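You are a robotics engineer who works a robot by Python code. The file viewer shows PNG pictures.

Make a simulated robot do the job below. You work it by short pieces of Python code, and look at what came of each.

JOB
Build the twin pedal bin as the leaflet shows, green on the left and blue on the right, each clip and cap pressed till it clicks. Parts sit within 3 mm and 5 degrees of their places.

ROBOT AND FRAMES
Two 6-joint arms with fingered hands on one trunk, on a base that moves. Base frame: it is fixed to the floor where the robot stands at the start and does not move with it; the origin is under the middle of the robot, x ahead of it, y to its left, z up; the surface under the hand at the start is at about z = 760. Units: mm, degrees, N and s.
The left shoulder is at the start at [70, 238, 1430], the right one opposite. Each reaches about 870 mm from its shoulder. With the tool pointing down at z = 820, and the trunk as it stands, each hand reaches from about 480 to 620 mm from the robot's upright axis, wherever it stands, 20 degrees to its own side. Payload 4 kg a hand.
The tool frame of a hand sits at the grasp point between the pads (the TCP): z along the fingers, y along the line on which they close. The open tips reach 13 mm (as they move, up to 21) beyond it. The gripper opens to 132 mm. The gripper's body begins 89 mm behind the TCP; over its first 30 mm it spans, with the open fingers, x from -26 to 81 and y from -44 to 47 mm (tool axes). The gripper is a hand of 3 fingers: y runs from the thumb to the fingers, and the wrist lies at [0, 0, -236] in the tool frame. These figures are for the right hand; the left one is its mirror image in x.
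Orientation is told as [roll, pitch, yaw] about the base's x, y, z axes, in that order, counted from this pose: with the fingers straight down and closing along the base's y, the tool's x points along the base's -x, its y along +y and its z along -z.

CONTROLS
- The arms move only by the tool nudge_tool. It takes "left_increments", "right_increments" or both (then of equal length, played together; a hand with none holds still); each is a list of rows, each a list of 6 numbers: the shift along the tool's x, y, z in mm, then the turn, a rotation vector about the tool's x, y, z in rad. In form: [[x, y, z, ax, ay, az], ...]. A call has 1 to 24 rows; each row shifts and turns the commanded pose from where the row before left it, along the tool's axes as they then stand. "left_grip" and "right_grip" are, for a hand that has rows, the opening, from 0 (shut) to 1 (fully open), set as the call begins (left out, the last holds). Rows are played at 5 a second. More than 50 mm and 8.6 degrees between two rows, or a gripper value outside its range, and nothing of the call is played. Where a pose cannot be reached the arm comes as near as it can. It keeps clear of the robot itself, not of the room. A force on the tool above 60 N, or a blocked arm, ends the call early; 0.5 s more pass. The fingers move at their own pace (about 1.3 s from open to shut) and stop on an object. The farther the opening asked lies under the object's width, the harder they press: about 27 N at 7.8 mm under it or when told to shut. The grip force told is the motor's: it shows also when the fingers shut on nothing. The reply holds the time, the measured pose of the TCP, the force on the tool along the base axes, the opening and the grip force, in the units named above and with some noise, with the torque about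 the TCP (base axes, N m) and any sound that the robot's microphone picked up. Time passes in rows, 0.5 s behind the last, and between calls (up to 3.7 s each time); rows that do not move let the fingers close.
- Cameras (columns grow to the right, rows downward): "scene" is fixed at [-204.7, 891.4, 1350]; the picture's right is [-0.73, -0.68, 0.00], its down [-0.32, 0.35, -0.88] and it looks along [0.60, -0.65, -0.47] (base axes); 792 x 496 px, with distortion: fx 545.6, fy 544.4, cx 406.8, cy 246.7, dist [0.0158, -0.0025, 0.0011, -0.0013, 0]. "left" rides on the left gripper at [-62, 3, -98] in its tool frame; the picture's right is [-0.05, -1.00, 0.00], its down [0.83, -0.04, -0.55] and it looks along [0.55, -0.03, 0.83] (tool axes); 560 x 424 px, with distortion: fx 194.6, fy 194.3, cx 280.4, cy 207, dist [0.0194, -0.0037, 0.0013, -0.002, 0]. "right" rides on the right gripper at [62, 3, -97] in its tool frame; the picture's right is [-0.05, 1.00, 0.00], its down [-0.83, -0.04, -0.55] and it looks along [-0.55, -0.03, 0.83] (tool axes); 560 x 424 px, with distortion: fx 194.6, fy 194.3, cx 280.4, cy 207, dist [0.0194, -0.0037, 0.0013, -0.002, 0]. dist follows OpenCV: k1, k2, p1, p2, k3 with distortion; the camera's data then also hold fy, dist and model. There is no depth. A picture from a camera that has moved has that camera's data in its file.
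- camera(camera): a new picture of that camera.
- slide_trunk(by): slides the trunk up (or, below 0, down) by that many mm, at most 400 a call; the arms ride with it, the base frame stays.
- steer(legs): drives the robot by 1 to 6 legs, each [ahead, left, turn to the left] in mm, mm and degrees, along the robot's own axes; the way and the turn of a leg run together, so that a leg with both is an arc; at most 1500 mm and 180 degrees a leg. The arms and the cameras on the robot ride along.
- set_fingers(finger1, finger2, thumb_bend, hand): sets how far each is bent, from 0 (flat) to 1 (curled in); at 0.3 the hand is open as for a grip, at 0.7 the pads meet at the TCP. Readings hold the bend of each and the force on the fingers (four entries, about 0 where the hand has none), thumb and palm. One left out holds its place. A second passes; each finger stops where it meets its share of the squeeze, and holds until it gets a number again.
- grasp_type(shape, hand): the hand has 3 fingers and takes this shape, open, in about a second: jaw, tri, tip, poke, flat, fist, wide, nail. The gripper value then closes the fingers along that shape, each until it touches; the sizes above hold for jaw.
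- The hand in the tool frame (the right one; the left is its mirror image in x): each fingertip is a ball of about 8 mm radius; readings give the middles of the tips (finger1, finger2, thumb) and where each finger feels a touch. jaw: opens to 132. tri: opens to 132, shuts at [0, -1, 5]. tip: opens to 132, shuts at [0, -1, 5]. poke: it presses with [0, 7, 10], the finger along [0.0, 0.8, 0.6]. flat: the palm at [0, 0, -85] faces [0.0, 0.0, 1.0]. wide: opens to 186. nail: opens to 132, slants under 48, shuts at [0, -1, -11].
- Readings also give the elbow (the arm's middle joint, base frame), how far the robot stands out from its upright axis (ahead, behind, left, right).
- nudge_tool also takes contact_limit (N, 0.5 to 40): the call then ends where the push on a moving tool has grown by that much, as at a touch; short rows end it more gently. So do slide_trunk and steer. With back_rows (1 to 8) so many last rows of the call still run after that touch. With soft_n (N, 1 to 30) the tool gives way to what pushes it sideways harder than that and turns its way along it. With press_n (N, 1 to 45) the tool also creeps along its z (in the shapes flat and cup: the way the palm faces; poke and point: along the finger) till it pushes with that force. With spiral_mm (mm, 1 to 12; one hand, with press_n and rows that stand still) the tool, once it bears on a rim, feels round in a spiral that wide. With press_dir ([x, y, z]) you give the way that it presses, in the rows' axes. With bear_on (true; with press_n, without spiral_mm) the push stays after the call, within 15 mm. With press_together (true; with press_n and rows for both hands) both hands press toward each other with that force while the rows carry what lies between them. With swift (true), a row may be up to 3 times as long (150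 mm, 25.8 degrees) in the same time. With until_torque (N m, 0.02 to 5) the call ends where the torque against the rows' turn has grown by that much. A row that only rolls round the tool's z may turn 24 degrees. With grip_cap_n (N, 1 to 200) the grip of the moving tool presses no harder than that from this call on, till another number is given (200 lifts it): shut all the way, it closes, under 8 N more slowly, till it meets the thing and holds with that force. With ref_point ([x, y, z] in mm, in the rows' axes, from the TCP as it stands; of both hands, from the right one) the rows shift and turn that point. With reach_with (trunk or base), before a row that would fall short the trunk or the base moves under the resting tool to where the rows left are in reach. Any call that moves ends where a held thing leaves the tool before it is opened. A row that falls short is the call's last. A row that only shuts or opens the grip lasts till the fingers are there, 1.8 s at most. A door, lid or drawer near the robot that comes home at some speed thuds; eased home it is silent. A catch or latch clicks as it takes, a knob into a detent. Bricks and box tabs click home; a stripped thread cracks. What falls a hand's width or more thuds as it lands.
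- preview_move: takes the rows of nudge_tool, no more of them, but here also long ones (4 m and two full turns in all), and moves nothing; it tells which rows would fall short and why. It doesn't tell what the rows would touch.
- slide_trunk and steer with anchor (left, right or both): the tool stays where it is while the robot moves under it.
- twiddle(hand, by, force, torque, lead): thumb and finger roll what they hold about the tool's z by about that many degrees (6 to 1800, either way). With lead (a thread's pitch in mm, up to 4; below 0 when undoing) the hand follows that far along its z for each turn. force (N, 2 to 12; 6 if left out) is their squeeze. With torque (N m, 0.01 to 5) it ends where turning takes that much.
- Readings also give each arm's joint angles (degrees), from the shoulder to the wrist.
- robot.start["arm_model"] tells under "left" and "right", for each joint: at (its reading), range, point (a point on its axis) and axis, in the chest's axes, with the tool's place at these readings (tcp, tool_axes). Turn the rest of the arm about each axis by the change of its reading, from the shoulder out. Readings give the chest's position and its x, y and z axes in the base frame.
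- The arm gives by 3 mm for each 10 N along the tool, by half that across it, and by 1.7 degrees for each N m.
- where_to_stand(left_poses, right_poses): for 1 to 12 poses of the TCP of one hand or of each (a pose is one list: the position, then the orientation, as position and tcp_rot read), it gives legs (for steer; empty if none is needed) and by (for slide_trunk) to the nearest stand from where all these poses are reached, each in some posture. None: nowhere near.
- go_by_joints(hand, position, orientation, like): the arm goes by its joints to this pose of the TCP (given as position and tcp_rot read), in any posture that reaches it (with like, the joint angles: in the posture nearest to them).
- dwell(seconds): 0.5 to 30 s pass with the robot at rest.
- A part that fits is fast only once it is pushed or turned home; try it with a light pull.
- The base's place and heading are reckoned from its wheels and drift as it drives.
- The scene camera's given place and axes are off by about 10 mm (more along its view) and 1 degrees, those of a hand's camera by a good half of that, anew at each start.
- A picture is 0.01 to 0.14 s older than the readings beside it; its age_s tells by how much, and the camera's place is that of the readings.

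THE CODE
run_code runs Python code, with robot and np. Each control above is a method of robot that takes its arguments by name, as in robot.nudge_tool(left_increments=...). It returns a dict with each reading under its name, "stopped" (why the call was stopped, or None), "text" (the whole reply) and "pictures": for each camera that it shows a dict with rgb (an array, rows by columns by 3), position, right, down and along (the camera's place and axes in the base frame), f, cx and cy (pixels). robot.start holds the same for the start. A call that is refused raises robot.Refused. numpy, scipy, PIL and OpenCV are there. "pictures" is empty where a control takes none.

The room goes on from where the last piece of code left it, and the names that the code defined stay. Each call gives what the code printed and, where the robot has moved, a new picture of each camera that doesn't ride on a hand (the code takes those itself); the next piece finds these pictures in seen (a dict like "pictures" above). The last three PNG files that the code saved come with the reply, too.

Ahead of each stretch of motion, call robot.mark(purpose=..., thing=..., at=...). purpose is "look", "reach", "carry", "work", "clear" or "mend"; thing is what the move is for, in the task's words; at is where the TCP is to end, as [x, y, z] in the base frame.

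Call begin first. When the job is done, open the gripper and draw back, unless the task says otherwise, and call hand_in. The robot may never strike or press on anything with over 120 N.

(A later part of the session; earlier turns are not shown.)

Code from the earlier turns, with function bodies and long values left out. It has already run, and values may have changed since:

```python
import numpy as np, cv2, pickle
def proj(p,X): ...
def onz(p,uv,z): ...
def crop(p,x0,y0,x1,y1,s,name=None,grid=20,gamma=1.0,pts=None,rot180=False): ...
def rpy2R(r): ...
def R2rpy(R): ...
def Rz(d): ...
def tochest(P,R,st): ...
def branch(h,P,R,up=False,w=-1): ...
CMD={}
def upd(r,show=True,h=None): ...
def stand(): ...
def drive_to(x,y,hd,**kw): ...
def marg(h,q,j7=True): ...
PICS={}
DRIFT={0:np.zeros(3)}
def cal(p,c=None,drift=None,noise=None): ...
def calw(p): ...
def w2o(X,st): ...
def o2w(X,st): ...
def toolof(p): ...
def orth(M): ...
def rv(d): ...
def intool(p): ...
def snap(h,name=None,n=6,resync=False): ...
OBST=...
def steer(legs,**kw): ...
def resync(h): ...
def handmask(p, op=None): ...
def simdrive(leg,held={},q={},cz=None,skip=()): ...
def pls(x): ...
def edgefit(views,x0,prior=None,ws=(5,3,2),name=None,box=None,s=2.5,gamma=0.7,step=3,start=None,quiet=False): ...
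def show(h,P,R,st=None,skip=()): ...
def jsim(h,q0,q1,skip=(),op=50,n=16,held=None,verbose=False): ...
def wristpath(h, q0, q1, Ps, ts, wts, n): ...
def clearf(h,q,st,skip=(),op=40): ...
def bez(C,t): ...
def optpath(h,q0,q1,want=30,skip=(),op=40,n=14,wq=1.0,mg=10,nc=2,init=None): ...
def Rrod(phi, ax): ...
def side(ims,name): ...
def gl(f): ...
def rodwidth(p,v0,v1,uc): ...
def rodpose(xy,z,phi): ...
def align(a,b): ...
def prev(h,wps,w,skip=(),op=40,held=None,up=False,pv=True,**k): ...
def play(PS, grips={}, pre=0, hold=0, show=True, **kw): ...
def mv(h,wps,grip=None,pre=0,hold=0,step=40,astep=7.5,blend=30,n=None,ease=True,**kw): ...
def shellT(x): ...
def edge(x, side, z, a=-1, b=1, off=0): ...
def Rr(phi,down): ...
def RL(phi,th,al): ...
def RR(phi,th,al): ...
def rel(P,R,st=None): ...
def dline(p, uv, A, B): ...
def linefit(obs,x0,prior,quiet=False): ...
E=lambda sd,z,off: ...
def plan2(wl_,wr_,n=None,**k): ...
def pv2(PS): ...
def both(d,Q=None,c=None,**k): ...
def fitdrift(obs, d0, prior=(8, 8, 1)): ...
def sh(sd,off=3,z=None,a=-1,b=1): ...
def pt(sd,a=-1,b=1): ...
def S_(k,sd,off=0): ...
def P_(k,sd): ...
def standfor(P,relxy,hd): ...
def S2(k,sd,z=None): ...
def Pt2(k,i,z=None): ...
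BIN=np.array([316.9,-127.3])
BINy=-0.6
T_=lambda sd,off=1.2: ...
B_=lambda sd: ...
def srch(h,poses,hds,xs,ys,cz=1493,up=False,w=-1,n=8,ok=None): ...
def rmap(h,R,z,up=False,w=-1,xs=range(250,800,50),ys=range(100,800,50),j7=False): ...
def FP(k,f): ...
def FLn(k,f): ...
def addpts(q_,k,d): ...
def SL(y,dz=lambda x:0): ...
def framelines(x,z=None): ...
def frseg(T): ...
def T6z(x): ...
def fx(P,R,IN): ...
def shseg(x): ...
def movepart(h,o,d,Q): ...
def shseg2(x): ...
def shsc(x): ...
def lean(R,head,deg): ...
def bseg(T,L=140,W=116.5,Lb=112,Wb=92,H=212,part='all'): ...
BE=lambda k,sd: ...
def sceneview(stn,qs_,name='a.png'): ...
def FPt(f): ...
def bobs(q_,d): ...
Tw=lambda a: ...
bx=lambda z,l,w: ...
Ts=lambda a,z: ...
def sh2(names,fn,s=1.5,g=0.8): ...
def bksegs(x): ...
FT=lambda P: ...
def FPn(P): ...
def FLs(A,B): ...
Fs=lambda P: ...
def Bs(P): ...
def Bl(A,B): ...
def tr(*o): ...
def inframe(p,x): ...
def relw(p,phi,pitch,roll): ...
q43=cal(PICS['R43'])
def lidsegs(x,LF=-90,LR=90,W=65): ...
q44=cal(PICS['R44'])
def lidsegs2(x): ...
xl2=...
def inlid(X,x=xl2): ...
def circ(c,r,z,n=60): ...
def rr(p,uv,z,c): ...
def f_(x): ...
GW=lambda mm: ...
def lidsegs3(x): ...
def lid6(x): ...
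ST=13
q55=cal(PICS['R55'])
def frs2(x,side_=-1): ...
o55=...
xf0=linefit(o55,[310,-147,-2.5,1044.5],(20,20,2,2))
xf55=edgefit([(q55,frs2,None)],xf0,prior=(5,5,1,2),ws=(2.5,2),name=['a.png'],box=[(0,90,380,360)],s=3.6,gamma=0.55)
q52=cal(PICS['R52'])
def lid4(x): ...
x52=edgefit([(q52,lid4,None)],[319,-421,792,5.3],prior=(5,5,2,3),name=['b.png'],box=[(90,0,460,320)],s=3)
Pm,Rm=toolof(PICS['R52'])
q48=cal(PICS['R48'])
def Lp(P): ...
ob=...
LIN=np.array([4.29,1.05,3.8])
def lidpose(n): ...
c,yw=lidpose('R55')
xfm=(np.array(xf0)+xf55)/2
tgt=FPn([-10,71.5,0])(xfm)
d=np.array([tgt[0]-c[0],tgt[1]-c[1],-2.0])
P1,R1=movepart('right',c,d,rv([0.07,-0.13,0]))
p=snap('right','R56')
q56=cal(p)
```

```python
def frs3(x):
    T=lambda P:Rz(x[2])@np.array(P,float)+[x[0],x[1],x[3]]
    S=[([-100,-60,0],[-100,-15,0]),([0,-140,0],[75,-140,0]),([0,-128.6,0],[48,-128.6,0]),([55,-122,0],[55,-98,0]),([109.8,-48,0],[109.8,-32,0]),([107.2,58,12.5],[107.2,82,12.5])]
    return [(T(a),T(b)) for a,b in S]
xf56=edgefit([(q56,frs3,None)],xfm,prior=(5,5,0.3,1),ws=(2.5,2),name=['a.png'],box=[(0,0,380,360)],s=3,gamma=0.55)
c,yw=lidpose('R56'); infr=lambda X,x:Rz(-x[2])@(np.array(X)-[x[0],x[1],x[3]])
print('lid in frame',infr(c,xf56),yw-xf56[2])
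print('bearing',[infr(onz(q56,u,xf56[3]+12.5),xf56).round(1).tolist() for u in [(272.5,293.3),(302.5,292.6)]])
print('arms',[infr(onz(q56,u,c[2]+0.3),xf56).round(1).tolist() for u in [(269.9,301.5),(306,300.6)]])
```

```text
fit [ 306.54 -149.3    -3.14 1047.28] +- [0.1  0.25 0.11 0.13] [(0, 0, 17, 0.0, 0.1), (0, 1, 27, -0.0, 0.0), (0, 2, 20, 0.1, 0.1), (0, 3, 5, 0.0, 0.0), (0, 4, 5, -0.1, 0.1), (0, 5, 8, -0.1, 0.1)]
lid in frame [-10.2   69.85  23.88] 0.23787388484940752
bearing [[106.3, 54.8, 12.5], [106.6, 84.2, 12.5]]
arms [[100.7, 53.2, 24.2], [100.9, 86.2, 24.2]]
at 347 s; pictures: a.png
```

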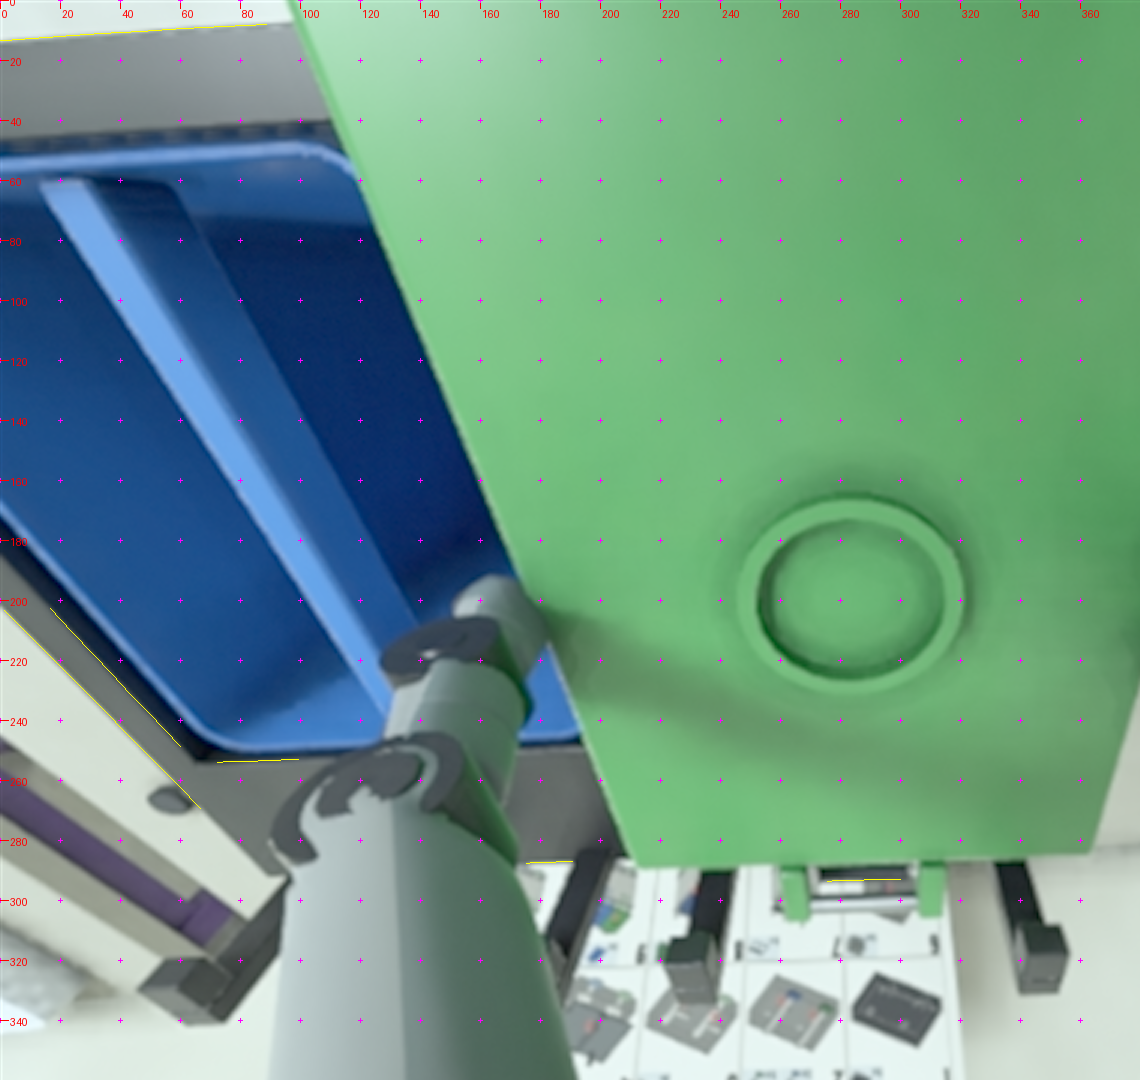

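```python
P,R=CMD['right']
ps=[(P-[0,0,d],rv([0,a,0])@R) for d,a in [(2,0.3),(4,0.7),(6,1.0),(8,1.2),(10,1.4),(12,1.6),(14,1.8),(16,1.8),(18,1.8)]]
r=play({'right':ps},contact_limit=2)
r=upd(robot.dwell(seconds=0.5),False); print(r['right_mean force'],r['right_moment'],r['right_position'],r.get('right_touch'),r['right_finger forces'])
p=snap('right','R57'); q57=cal(p); crop(p,230,265,370,350,9,'a.png',5,0.55); crop(p,0,0,560,424,2,'b.png',gamma=0.6)
print(infr(lidpose('R57')[0],xf56))
```

```text
right t 349.3 pos [ 304.3  -80.9 1057.3] err [2.5  7.14 0.29] [0.  0.1 0.2] F [0.5, 0.1, 0.1] M [-0.05, -0.04, 0.0] w 128.1 ff [9.2, 9.3, 0.1, 0.0, 18.7, 0.0] q [-0.1, 45.6, 0.0, 102.6, 46.8, -100.2, -68.2] [[12.4, 66.3, 4.2], [-11.9, 67.3, 4.4], [0.0, -65.6, 4.3]]
STOPPED stopped in row 9 (right hand): the force on the tool changed by as much as was asked; the commanded pose now lies on the row's line, as far along as the tool got
[0.06, 0.6, 0.08] [-0.03, 0.0, -0.04] [304.2, -80.9, 1057.4] [[11.3, 66.0, 3.7], [-12.3, 66.8, 3.3], [0.2, -65.8, 4.2]] [9.1, 9.3, 0.0, 0.1, 18.6, 0.1]
R57 tool [ 305.22  -80.95 1057.39] [-0.13  1.71 -2.85] minus cmd [ 0.46 -0.04  0.05]
[-9.47 69.19  6.44]
at 350 s; pictures: scene, a.png, b.png
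```

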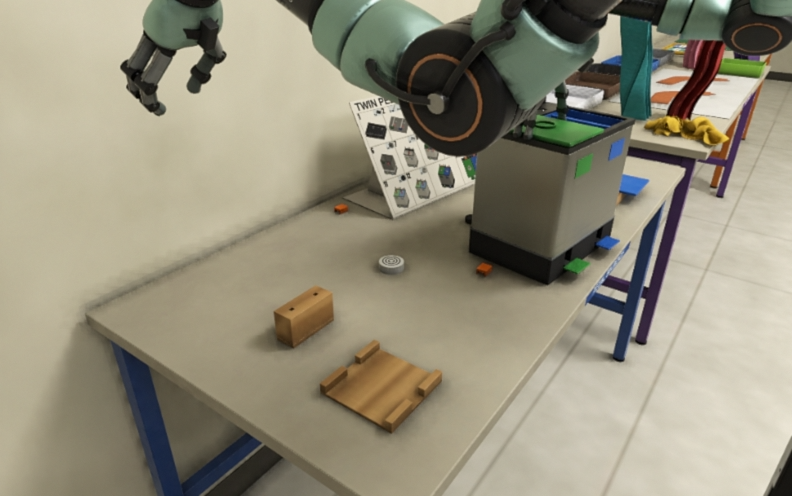

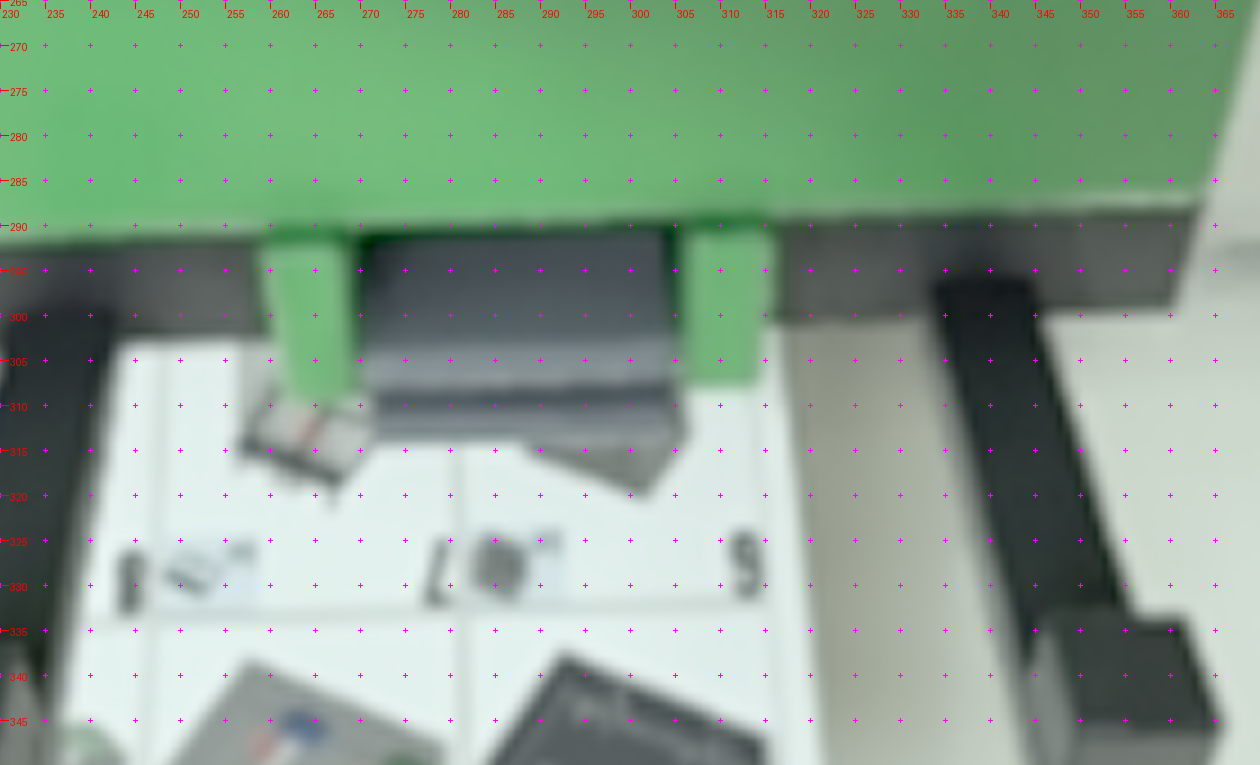

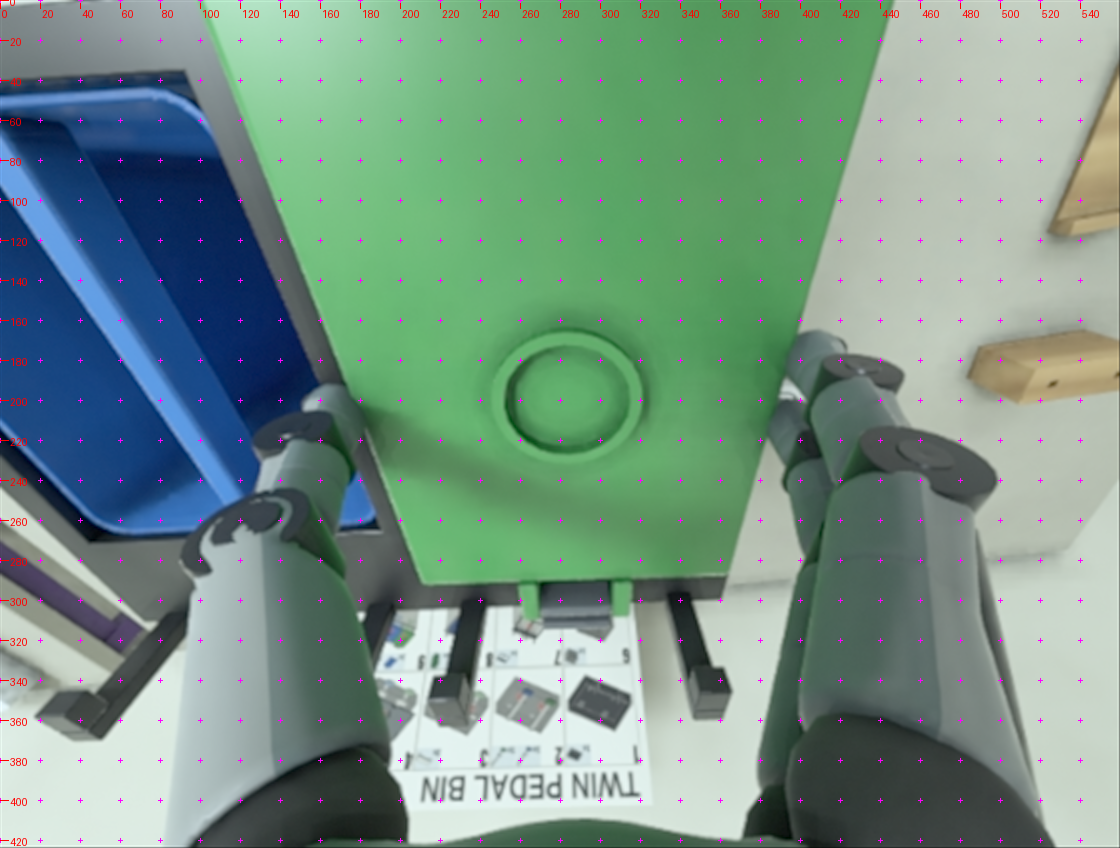

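```python
P,R=CMD['right']
robot.mark(purpose='clear',thing='green lid',at=list(map(float,P+[0,0,38])))
R1=rv([0,-1.7,0])@R
r=play({'right':[(P+[0,0,3],R),(P+[0,0,14],orth(R+R1)),(P+[0,0,28],R1),(P+[0,0,36],R1)]},{'right':GW(141)},pre=3)
p=snap('right','R58'); q58=cal(p); crop(p,0,0,560,424,2.4,'a.png',gamma=0.6); p=snap('scene','S24'); crop(p,480,90,650,170,7,'c.png',10,gamma=0.6)
```

```text
right t 352.6 pos [ 306.3  -80.4 1092.6] err [ 1.54  0.52 -0.75] [0.1 0.2 0.1] F [0.2, -0.4, 0.1] M [0.01, -0.03, 0.01] w 138.4 ff [0.0, 0.1, 0.0, 0.0, 0.0, 0.0] q [-0.8, 51.8, 0.0, 107.5, 52.9, -100.0, -63.5] 
R58 tool [ 305.03  -81.17 1092.82] [-0.05  0.08 -2.96] minus cmd [ 0.26 -0.26 -0.53]
at 353 s; pictures: scene, a.png, c.png
```

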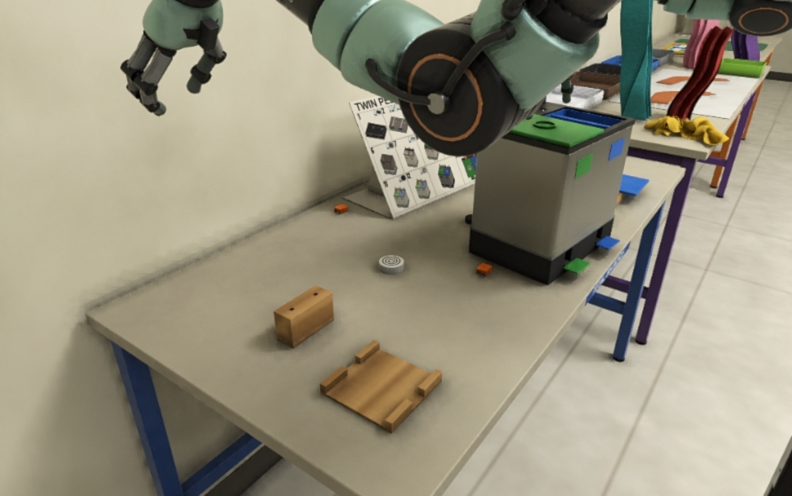

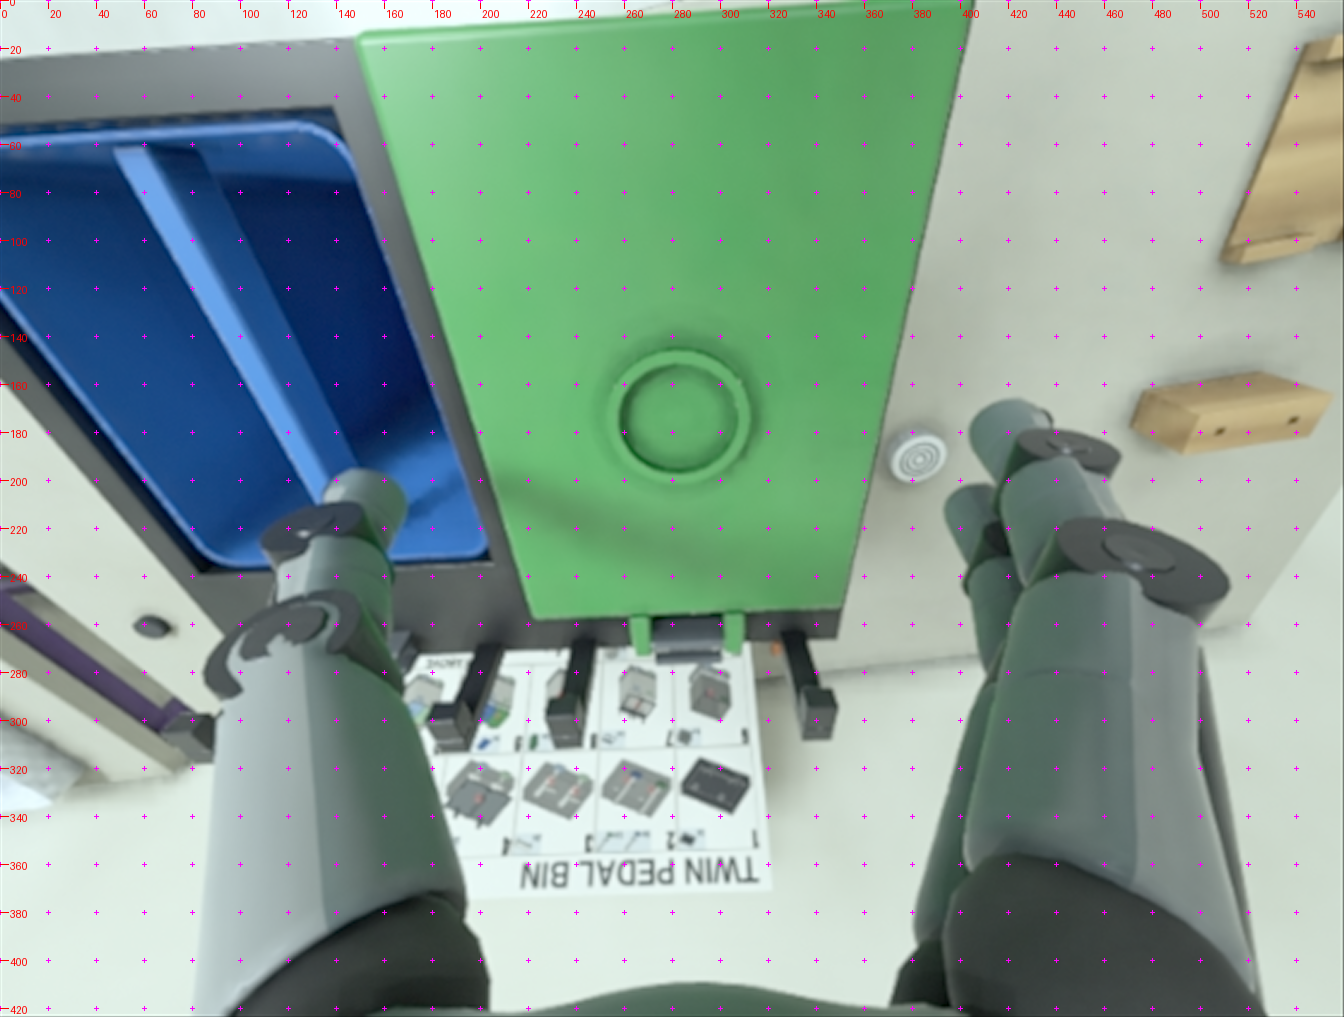

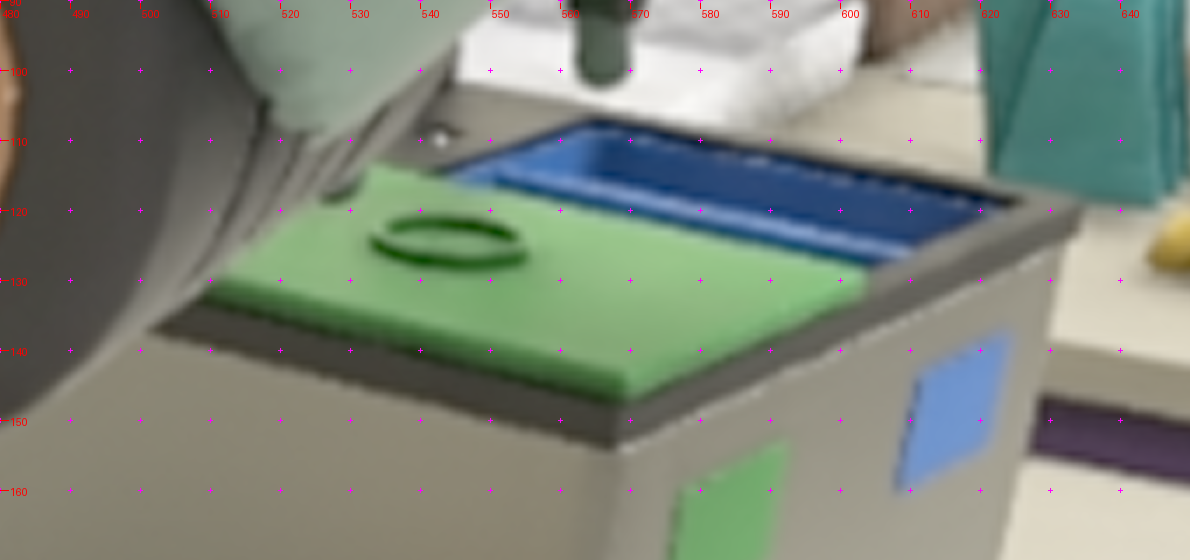

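```python
def frs4(x):
    T=lambda P:Rz(x[2])@np.array(P,float)+[x[0],x[1],x[3]]
    S=[([-100,-75,0],[-100,-5,0]),([-20,-140,0],[65,-140,0]),([-30,-128.6,0],[48,-128.6,0]),([55,-122,0],[55,-105,0]),([55,-45,0],[55,-12,0]),([109.8,-12,0],[109.8,12,0]),([109.8,128,0],[109.8,138,0]),([88,140,0],[107,140,0]),([-85,-8,0],[50,-8,0])]
    return [(T(a),T(b)) for a,b in S]
xf58=edgefit([(q58,frs4,None)],xf56,prior=(5,5,0.5,2),ws=(2.5,2))
xg58=edgefit([(q58,lidsegs3,None)],[301,-80,1052,-2.9],prior=(5,5,2,2),ws=(4,2.5,2)); print('lid in frame',infr(xg58[:3],xf58),xg58[3]-xf58[2])
def setdrift(st,x):
    th=BINy-x[2]; Q=Rz(th); C0=np.array([320,-125,0.]); d=np.array([BIN[0],BIN[1],0])-(Q@(np.array([x[0],x[1],0])-C0)+C0); DRIFT[st]=np.array([d[0],d[1],th]); print(DRIFT[st])
setdrift(13,[307,-150.3,-2.95])
cand=[]
for k,p in PICS.items():
    w=calw(p)
    for nm,X in (('A',[345,58,770]),('B',[795,62,770])):
        v=np.array(X)-w['position']; dd=v@w['along']
        if dd<20: continue
        uv=proj(w,np.array(X,float))[0]; H,W_=p['rgb'].shape[:2]
        if 10<uv[0]<W_-10 and 10<uv[1]<H-10 and (p['cam']=='scene' or not handmask(p)[int(uv[1]),int(uv[0])]): cand.append((nm,round(dd/w['f'],2),k,uv.round().tolist()))
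cand.sort(); print([c for c in cand if c[0]=='A'][:12]); print([c for c in cand if c[0]=='B'][:8])
```

```text
fit [ 306.15 -151.65   -3.05 1045.44] +- [0.09 0.15 0.08 0.13] [(0, 0, 40, 0.0, 0.1), (0, 1, 32, 0.0, 0.0), (0, 2, 32, 0.2, 0.2), (0, 3, 2, -0.5, 0.5), (0, 4, 4, 1.8, 1.8), (0, 5, 7, -0.9, 0.9), (0, 6, 3, -0.5, 0.5), (0, 7, 5, -0.2, 0.2), (0, 8, 52, -0.3, 0.4)]
fit [ 301.45  -80.17 1052.83   -3.2 ] +- [0.06 0.1  0.12 0.09] [(0, 0, 43, 0.0, 0.1), (0, 1, 11, 0.1, 0.1), (0, 2, 10, 0.1, 0.1), (0, 3, 66, 0.1, 0.2), (0, 4, 65, -0.1, 0.2)]
lid in frame [-8.49 71.13  7.39] -0.15486758027990577
[ 8.85 23.51  2.35]
Traceback (most recent call last):
  File "code263", line 17, in <module>
    if 10<uv[0]<W_-10 and 10<uv[1]<H-10 and (p['cam']=='scene' or not handmask(p)[int(uv[1]),int(uv[0])]): cand.append((nm,round(dd/w['f'],2),k,uv.round().tolist()))
                                                                      ~~~~~~~~^^^
  File "code72", line 52, in handmask
    for t in p['tips']:
             ~^^^^^^^^
KeyError: 'tips'
at 353 s; pictures: none, as the robot has not moved
```

```python
def views(X,n=8):
    cand=[]
    for k,p in PICS.items():
        w=calw(p); v=np.array(X,float)-w['position']; dd=v@w['along']
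        if dd<20: continue
        uv=proj(w,np.array(X,float))[0]; H,W_=p['rgb'].shape[:2]
        if 10<uv[0]<W_-10 and 10<uv[1]<H-10 and ('tips' not in p or not handmask(p)[int(uv[1]),int(uv[0])]):
            cand.append((round(float(np.linalg.norm(v)/w['f']),2),k,uv.round().tolist(),p['rgb'][int(uv[1]),int(uv[0])].astype(int).tolist()))
    cand.sort(); return cand[:n]
def zoom(n,X,r=35,s=None,g=0.7,px=450):
    w=calw(PICS[n]); uv=proj(w,np.array(X,float))[0]; dd=(np.array(X)-w['position'])@w['along']; h=int(r*w['f']/dd)+3
    x0,y0=int(uv[0])-h,int(uv[1])-h; x0=max(0,min(x0,w['rgb'].shape[1]-2*h)); y0=max(0,min(y0,w['rgb'].shape[0]-2*h))
    return crop(w,x0,y0,x0+2*h,y0+2*h,px/(2*h),None,10,g)
cA=[c for c in views([345,58,770],40) if c[3][0]>1.3*c[3][2]+20]; print(cA[:14])
cB=[c for c in views([795,62,770],40) if c[3][0]>1.3*c[3][2]+20]; print(cB[:8])
side([zoom(c[1],[345,58,770]) for c in cA[:4]],'a.png'); side([zoom(c[1],[345,58,770]) for c in cA[4:8]],'b.png'); side([zoom(c[1],[795,62,770]) for c in cB[:4]],'c.png')
```

```text
[(1.19, 'L6', [394.0, 194.0], [232, 108, 23]), (1.43, 'L2', [370.0, 172.0], [239, 116, 25]), (1.89, 'L36', [305.0, 215.0], [231, 125, 54]), (1.89, 'L37', [306.0, 215.0], [215, 116, 48]), (2.09, 'S0', [484.0, 267.0], [181, 100, 36]), (2.09, 'S1', [484.0, 267.0], [183, 102, 35]), (2.09, 'S10', [484.0, 267.0], [118, 65, 19]), (2.09, 'S11', [484.0, 267.0], [115, 64, 19]), (2.09, 'S12', [484.0, 267.0], [113, 61, 19]), (2.09, 'S13', [484.0, 267.0], [114, 61, 19]), (2.09, 'S14', [484.0, 267.0], [114, 61, 19]), (2.09, 'S15', [484.0, 267.0], [111, 59, 18]), (2.09, 'S16', [484.0, 267.0], [140, 60, 10]), (2.09, 'S17', [484.0, 267.0], [147, 62, 11])]
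[(1.67, 'R9', [333.0, 123.0], [154, 93, 46]), (1.68, 'R8', [337.0, 125.0], [171, 94, 35]), (1.82, 'R10', [331.0, 131.0], [119, 77, 42]), (2.39, 'L68', [259.0, 152.0], [91, 57, 32]), (2.58, 'R7', [323.0, 155.0], [150, 90, 45]), (2.58, 'S10', [339.0, 207.0], [187, 101, 46]), (2.58, 'S11', [339.0, 207.0], [187, 102, 46]), (2.58, 'S12', [339.0, 207.0], [174, 93, 43])]
at 353 s; pictures: a.png, b.png, c.png
```

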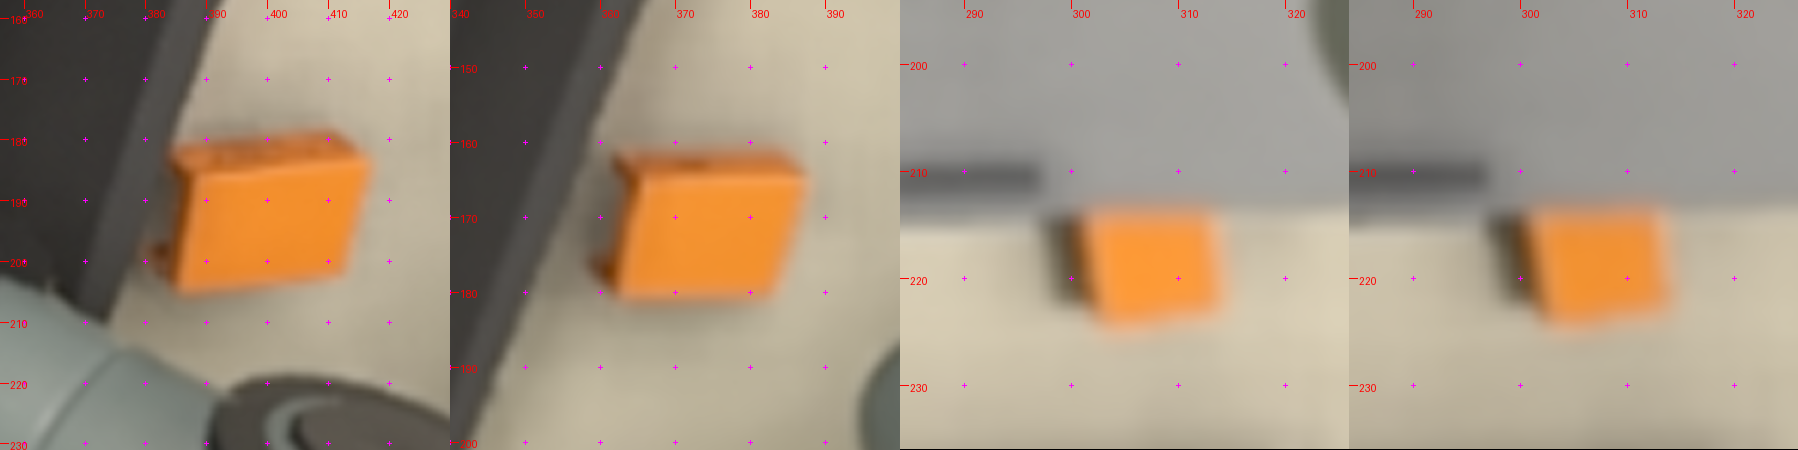

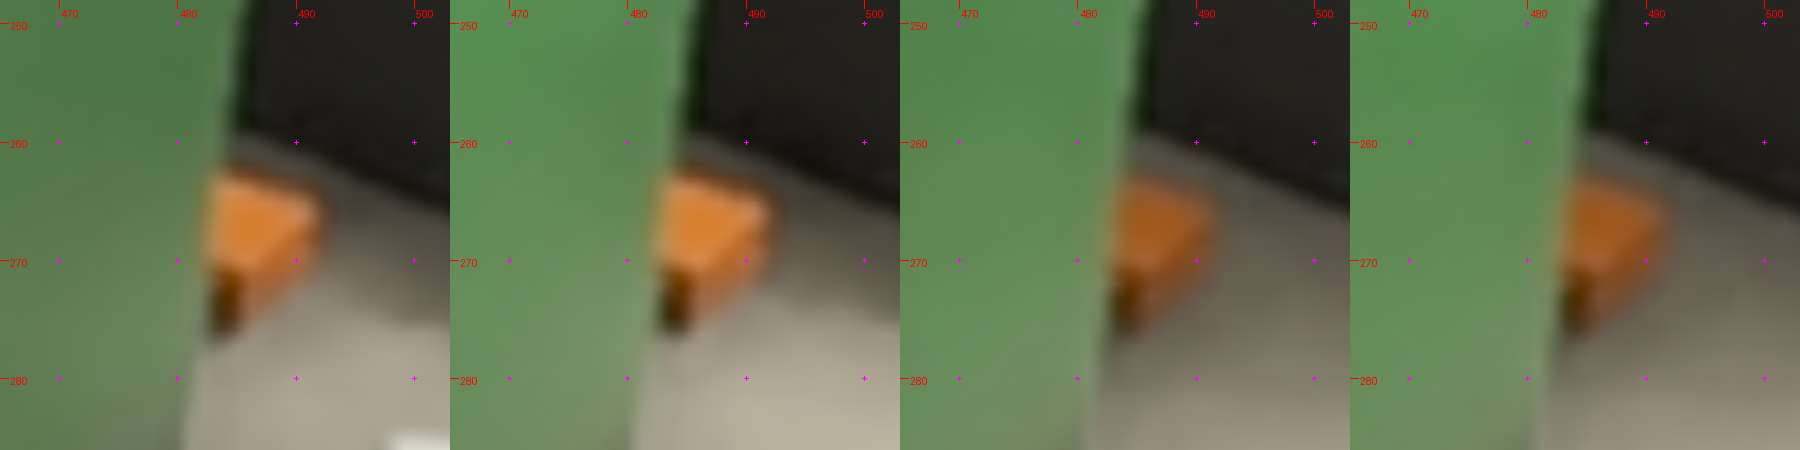

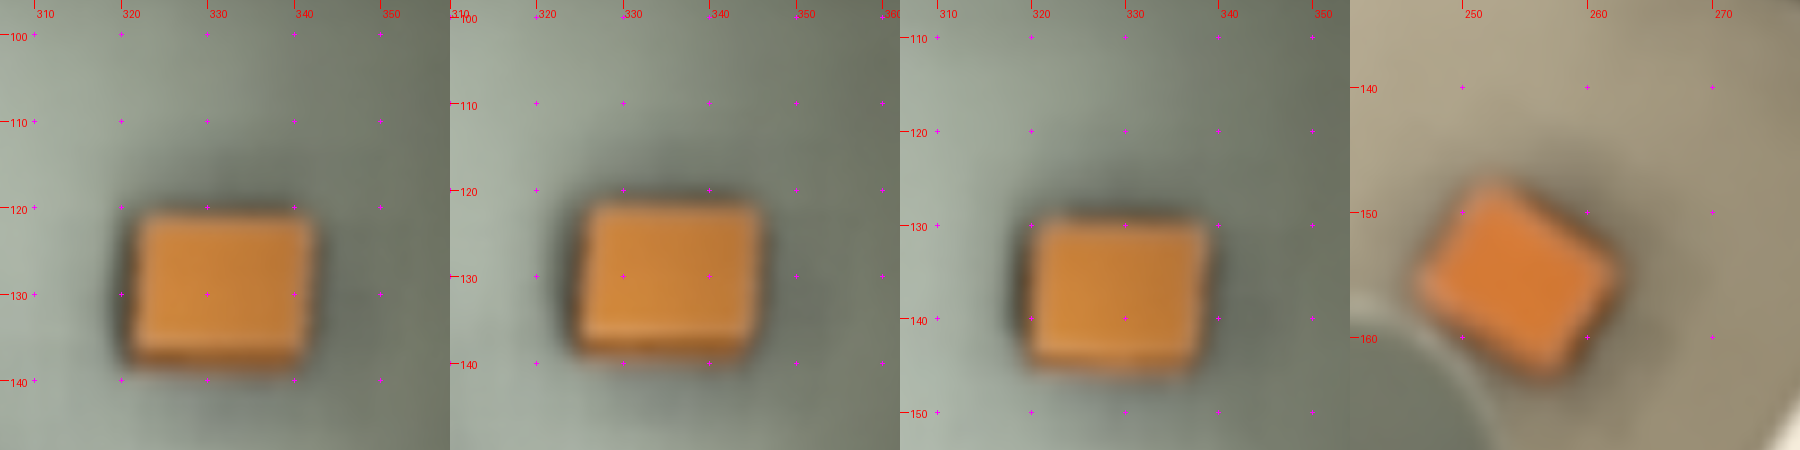

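```python
OBST['bin']=((321.5,-127.3),-0.6,212,282,760,1052)
Lb=w2o([353.5,-554.5,0],ST); s=standfor(Lb,(435,-415),12-DRIFT[ST][2]); leg=drive_to(*s); print(s,leg); simdrive(leg)
print(marg('right',branch('right',*tochest(np.array([440,-415,795]),rpy2R([0,0,-5.4]),(0,0,0,1493)),False,-1)))
```

```text
(np.float64(-172.3584716192624), np.float64(-242.43232559161237), np.float64(9.65)) [-86.58168053806283, -511.0523619080401, -0.25]
{'left': (112, 'posts', 'dist'), 'right': (50, 'bin', 'dist')}
17.757738275276154
at 353 s; pictures: none, as the robot has not moved
```

```python
robot.mark(purpose='reach',thing='blue lid',at=[353,-555,797])
r=steer([[float(v) for v in leg]]); ST=14; DRIFT[14]=DRIFT[13].copy()
r=upd(robot.dwell(seconds=0.8),False); print(stand())
p=snap('right','R59'); crop(p,0,0,560,424,2,'a.png',gamma=0.7); p=snap('left','L72'); crop(p,0,0,560,424,2,'b.png',gamma=0.7)
```

```text
time: 356.2 | left_position: [505.2, 23.0, 1186.2] | left_tcp_rot: [-8.5, -35.2, 10.9] | left_force: [-0.8, -0.5, -0.1] | left_moment: [0.0, 0.0, 0.04] | left_gripper_width: 44.9 | left_grasp_force: 0.0 | left_finger forces: [0.0, 0.1, 0.1, 0.0, 0.0, 0.0] | left_fingertips: [[-12.2, 29.7, 5.1], [12.4, 29.7, 5.3], [0.0, -31.8, 3.6]] | left_joint angles: [36.6, -9.3, 0.0, 81.3, -1.5, -82.4, 91.7] | right_position: [299.1, -597.0, 1093.0] | right_tcp_rot: [-0.1, 0.2, -3.3] | right_force: [0.5, -1.0, -0.1] | right_moment: [0.02, 0.01, -0.01] | right_gripper_width: 138.4 | right_grasp_force: 0.1 | right_finger forces: [0.0, 0.1, 0.1, 0.0, 0.0, 0.1] | right_fingertips: [[12.1, 78.1, 3.7], [-12.2, 77.7, 2.7], [0.0, -80.2, 2.7]] | right_joint angles: [-0.7, 51.8, 0.0, 107.5, 52.9, -100.1, -63.5] | robot x, y, heading: [-175.5, -230.5, 9.5] | chest position: [-173.2, -233.8, 1494.2]
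   left meas-cmd [-3.64  1.27 -1.73] [ 0.25 -0.06  0.1 ]
   right meas-cmd [-1.46 -6.35 -0.35] [-0.11  0.15 -0.08]
(-175.5, -230.5, 9.5, 1492.2)
R59 tool [ 300.01 -595.47 1093.06] [-0.02  0.13 -3.19] minus cmd [-0.55 -4.82 -0.29]
L72 tool [ 504.72   24.35 1186.74] [ -8.68 -35.07  10.87] minus cmd [-4.12  2.62 -1.19]
at 357 s; pictures: scene, a.png, b.png
```

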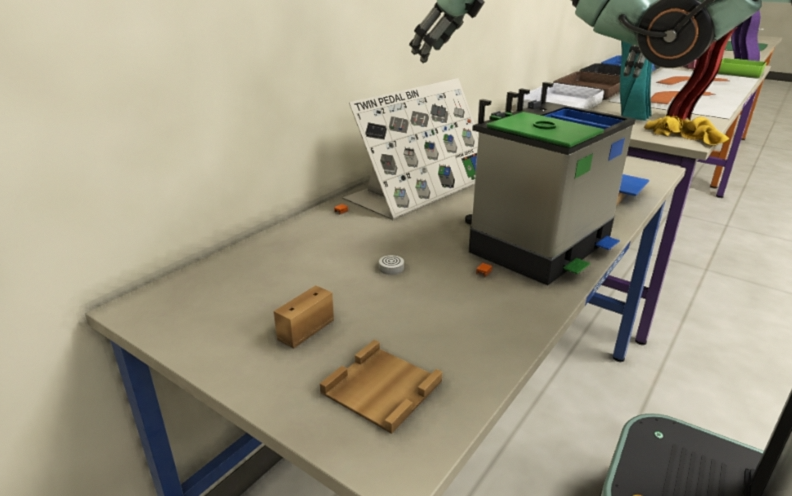

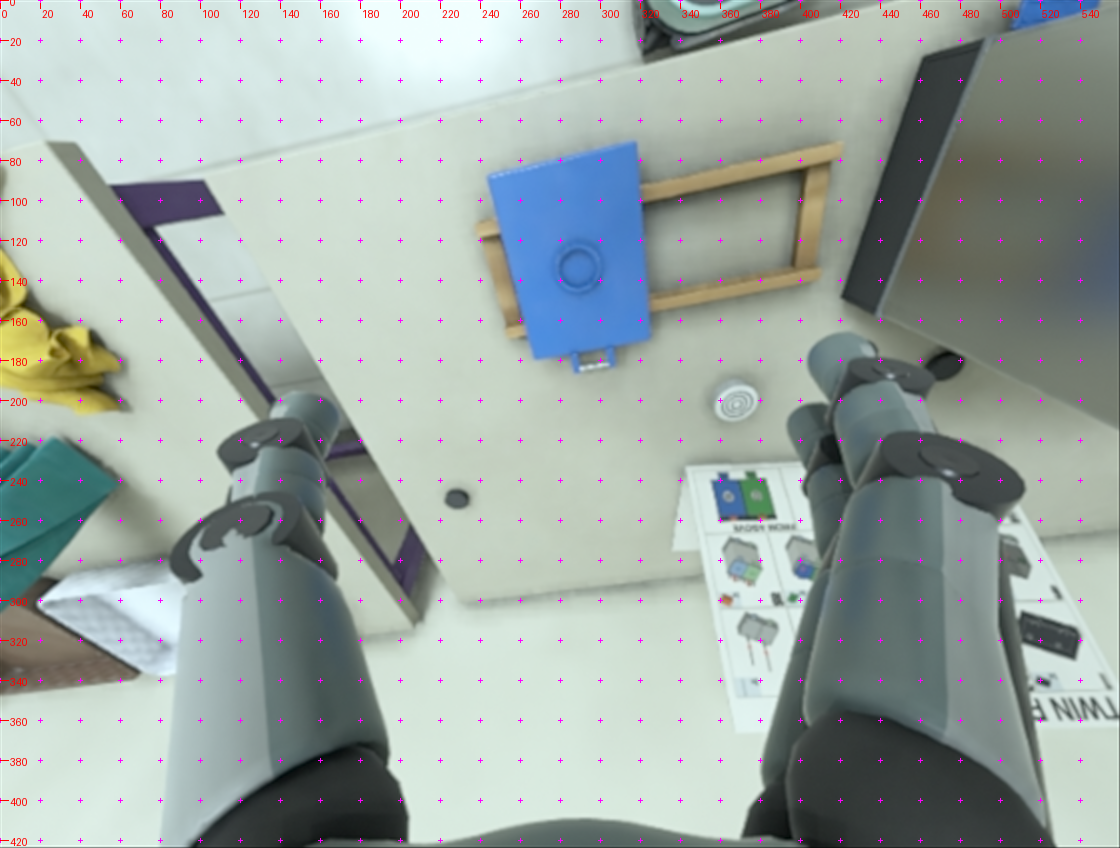

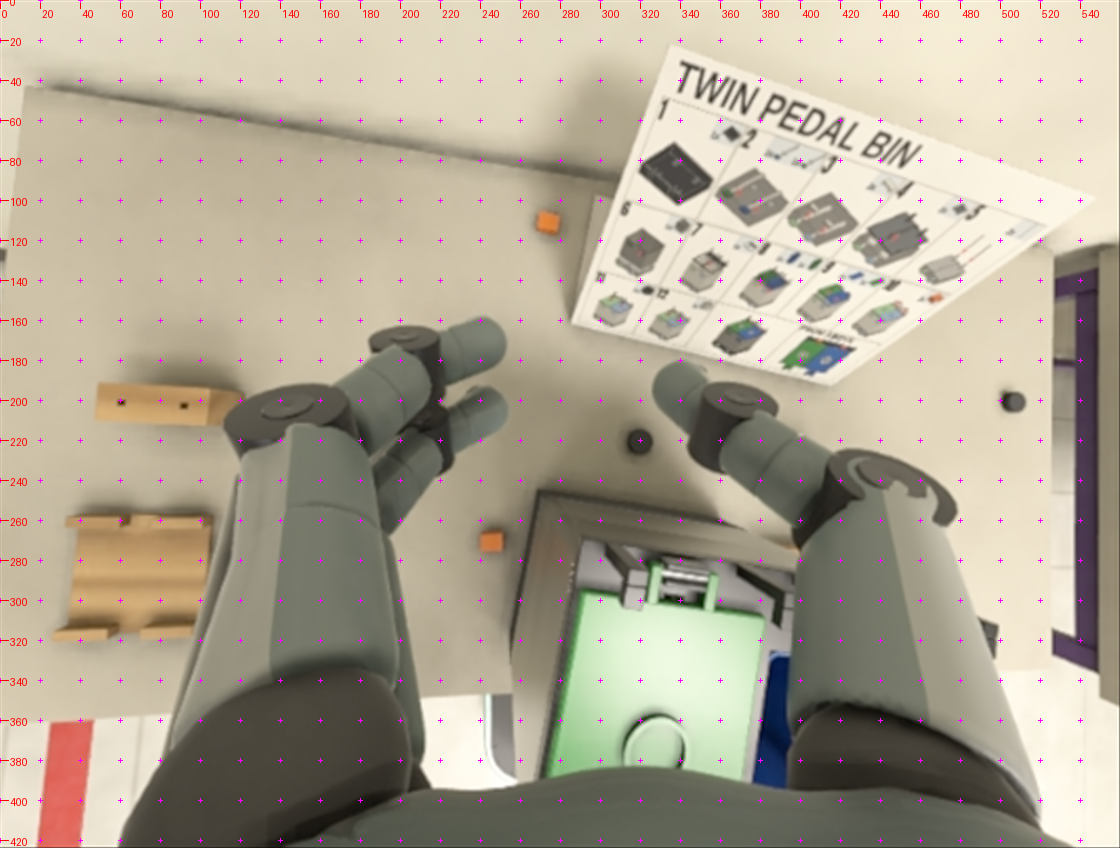

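```python
q59=cal(PICS['R59']); Bc=onz(q59,(289,133.5),797)
xb=edgefit([(q59,lidsegs3,None)],[Bc[0],Bc[1],792.5,4.2],prior=(20,20,1,10))
print(o2w(xb[:3],ST), o2w(onz(q59,(368,202),778),ST), o2w(onz(q59,(228.5,249),770),ST))
resync('right'); Rb=rpy2R([0,0,xb[3]]); Pb=np.array([xb[0],xb[1],824])+Rb@[-4.3,-0.8,0]
W=[(Pb+[0,0,60],Rb),(Pb,Rb)]
prev('right',W,-1,op=138,skip=('lids',),step=44)
```

```text
fit [ 327.1  -583.16  791.81    4.81] +- [0.24 0.23 0.65 0.22] [(0, 0, 21, -0.0, 0.1), (0, 1, 5, 0.2, 0.2), (0, 2, 5, -0.0, 0.1), (0, 3, 29, -0.0, 0.1), (0, 4, 28, 0.0, 0.1)]
[ 354.73 -558.97  791.81] [ 536.09 -367.87  778.  ] [ 682.77 -753.98  770.  ]
[ 303. -594. 1074.] [  -0.   47.    0.  104.   48. -100.  -67.] 15 (232, 'bin', 'dist') 
[ 309. -592. 1036.] [  1.  41.   0.  99.  42. -98. -73.] 17 (227, 'bin', 'dist') 
[ 315. -590.  997.] [  2.  36.   0.  93.  36. -94. -79.] 21 (225, 'bin', 'dist') 
[ 320. -588.  959.] [  3.  32.   0.  86.  32. -90. -85.] 25 (205, 'table', 'dist') 
[ 326. -586.  921.] [  6.  28.   0.  77.  28. -85. -90.] 30 (167, 'table', 'dist') 
[ 330. -584.  882.] [  9.  24.   0.  68.  25. -78. -94.] 37 (128, 'table', 'dist') 
[ 331. -584.  843.] [ 12.  22.   0.  56.  23. -71. -98.] 34 (89, 'table', 'dist') 
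[ 331. -584.  824.] [  15.   21.    0.   49.   22.  -67. -100.] 27 (70, 'table', 'dist') 
8 every row is in reach
right fingertips at the last pose, as now bent (base frame): [[312.0, -507.0, 821.0], [336.0, -505.0, 821.0], [337.0, -664.0, 822.0]]
at 357 s; pictures: scene
```

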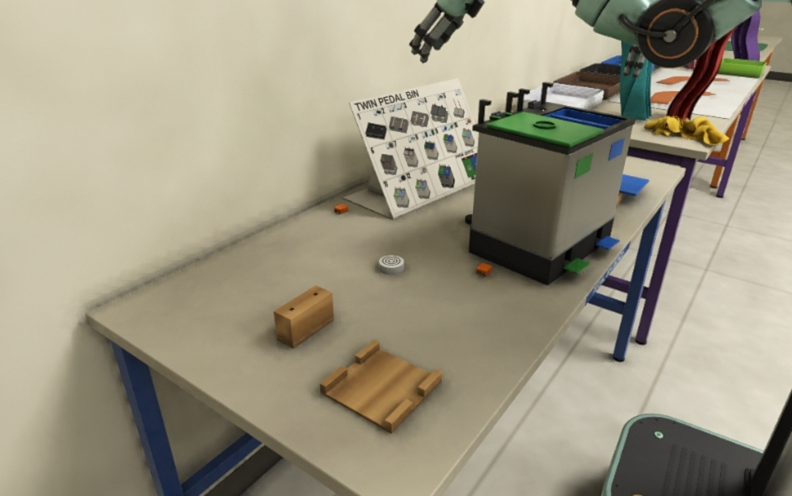

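```python
r=mv('right',W,step=44,hold=1)
p=snap('right','R60'); q60=cal(p)
xb=edgefit([(q60,lidsegs3,None)],xb,prior=(5,5,1,3),ws=(6,3,2),name=['a.png'],box=[(80,0,480,300)],s=3)
Pm,Rm=toolof(p); print('lid centre in tool',Rm.T@(xb[:3]-Pm),xb[3]-R2rpy(Rm)[2])
```

```text
right t 359.0 pos [ 330.2 -584.6  822.7] err [-1.25 -1.01 -1.3 ] [ 0.2  0.1 -0. ] F [0.2, 0.3, 0.4] M [-0.02, 0.02, -0.03] w 138.5 ff [0.1, 0.0, 0.0, 0.0, 0.0, 0.1] q [13.7, 20.9, 0.0, 50.8, 22.4, -67.0, -99.7] 
R60 tool [ 328.31 -583.05  822.68] [0.14 0.01 4.71] minus cmd [-3.14  0.55 -1.32]
fit [ 326.53 -581.39  791.75    4.74] +- [0.06 0.1  0.12 0.09] [(0, 0, 41, 0.0, 0.1), (0, 1, 11, 0.3, 0.3), (0, 2, 11, 0.4, 0.4), (0, 3, 67, -0.1, 0.2), (0, 4, 66, 0.2, 0.4)]
lid centre in tool [ 1.63  1.72 30.94] 0.03280101860346729
at 359 s; pictures: scene, a.png
```

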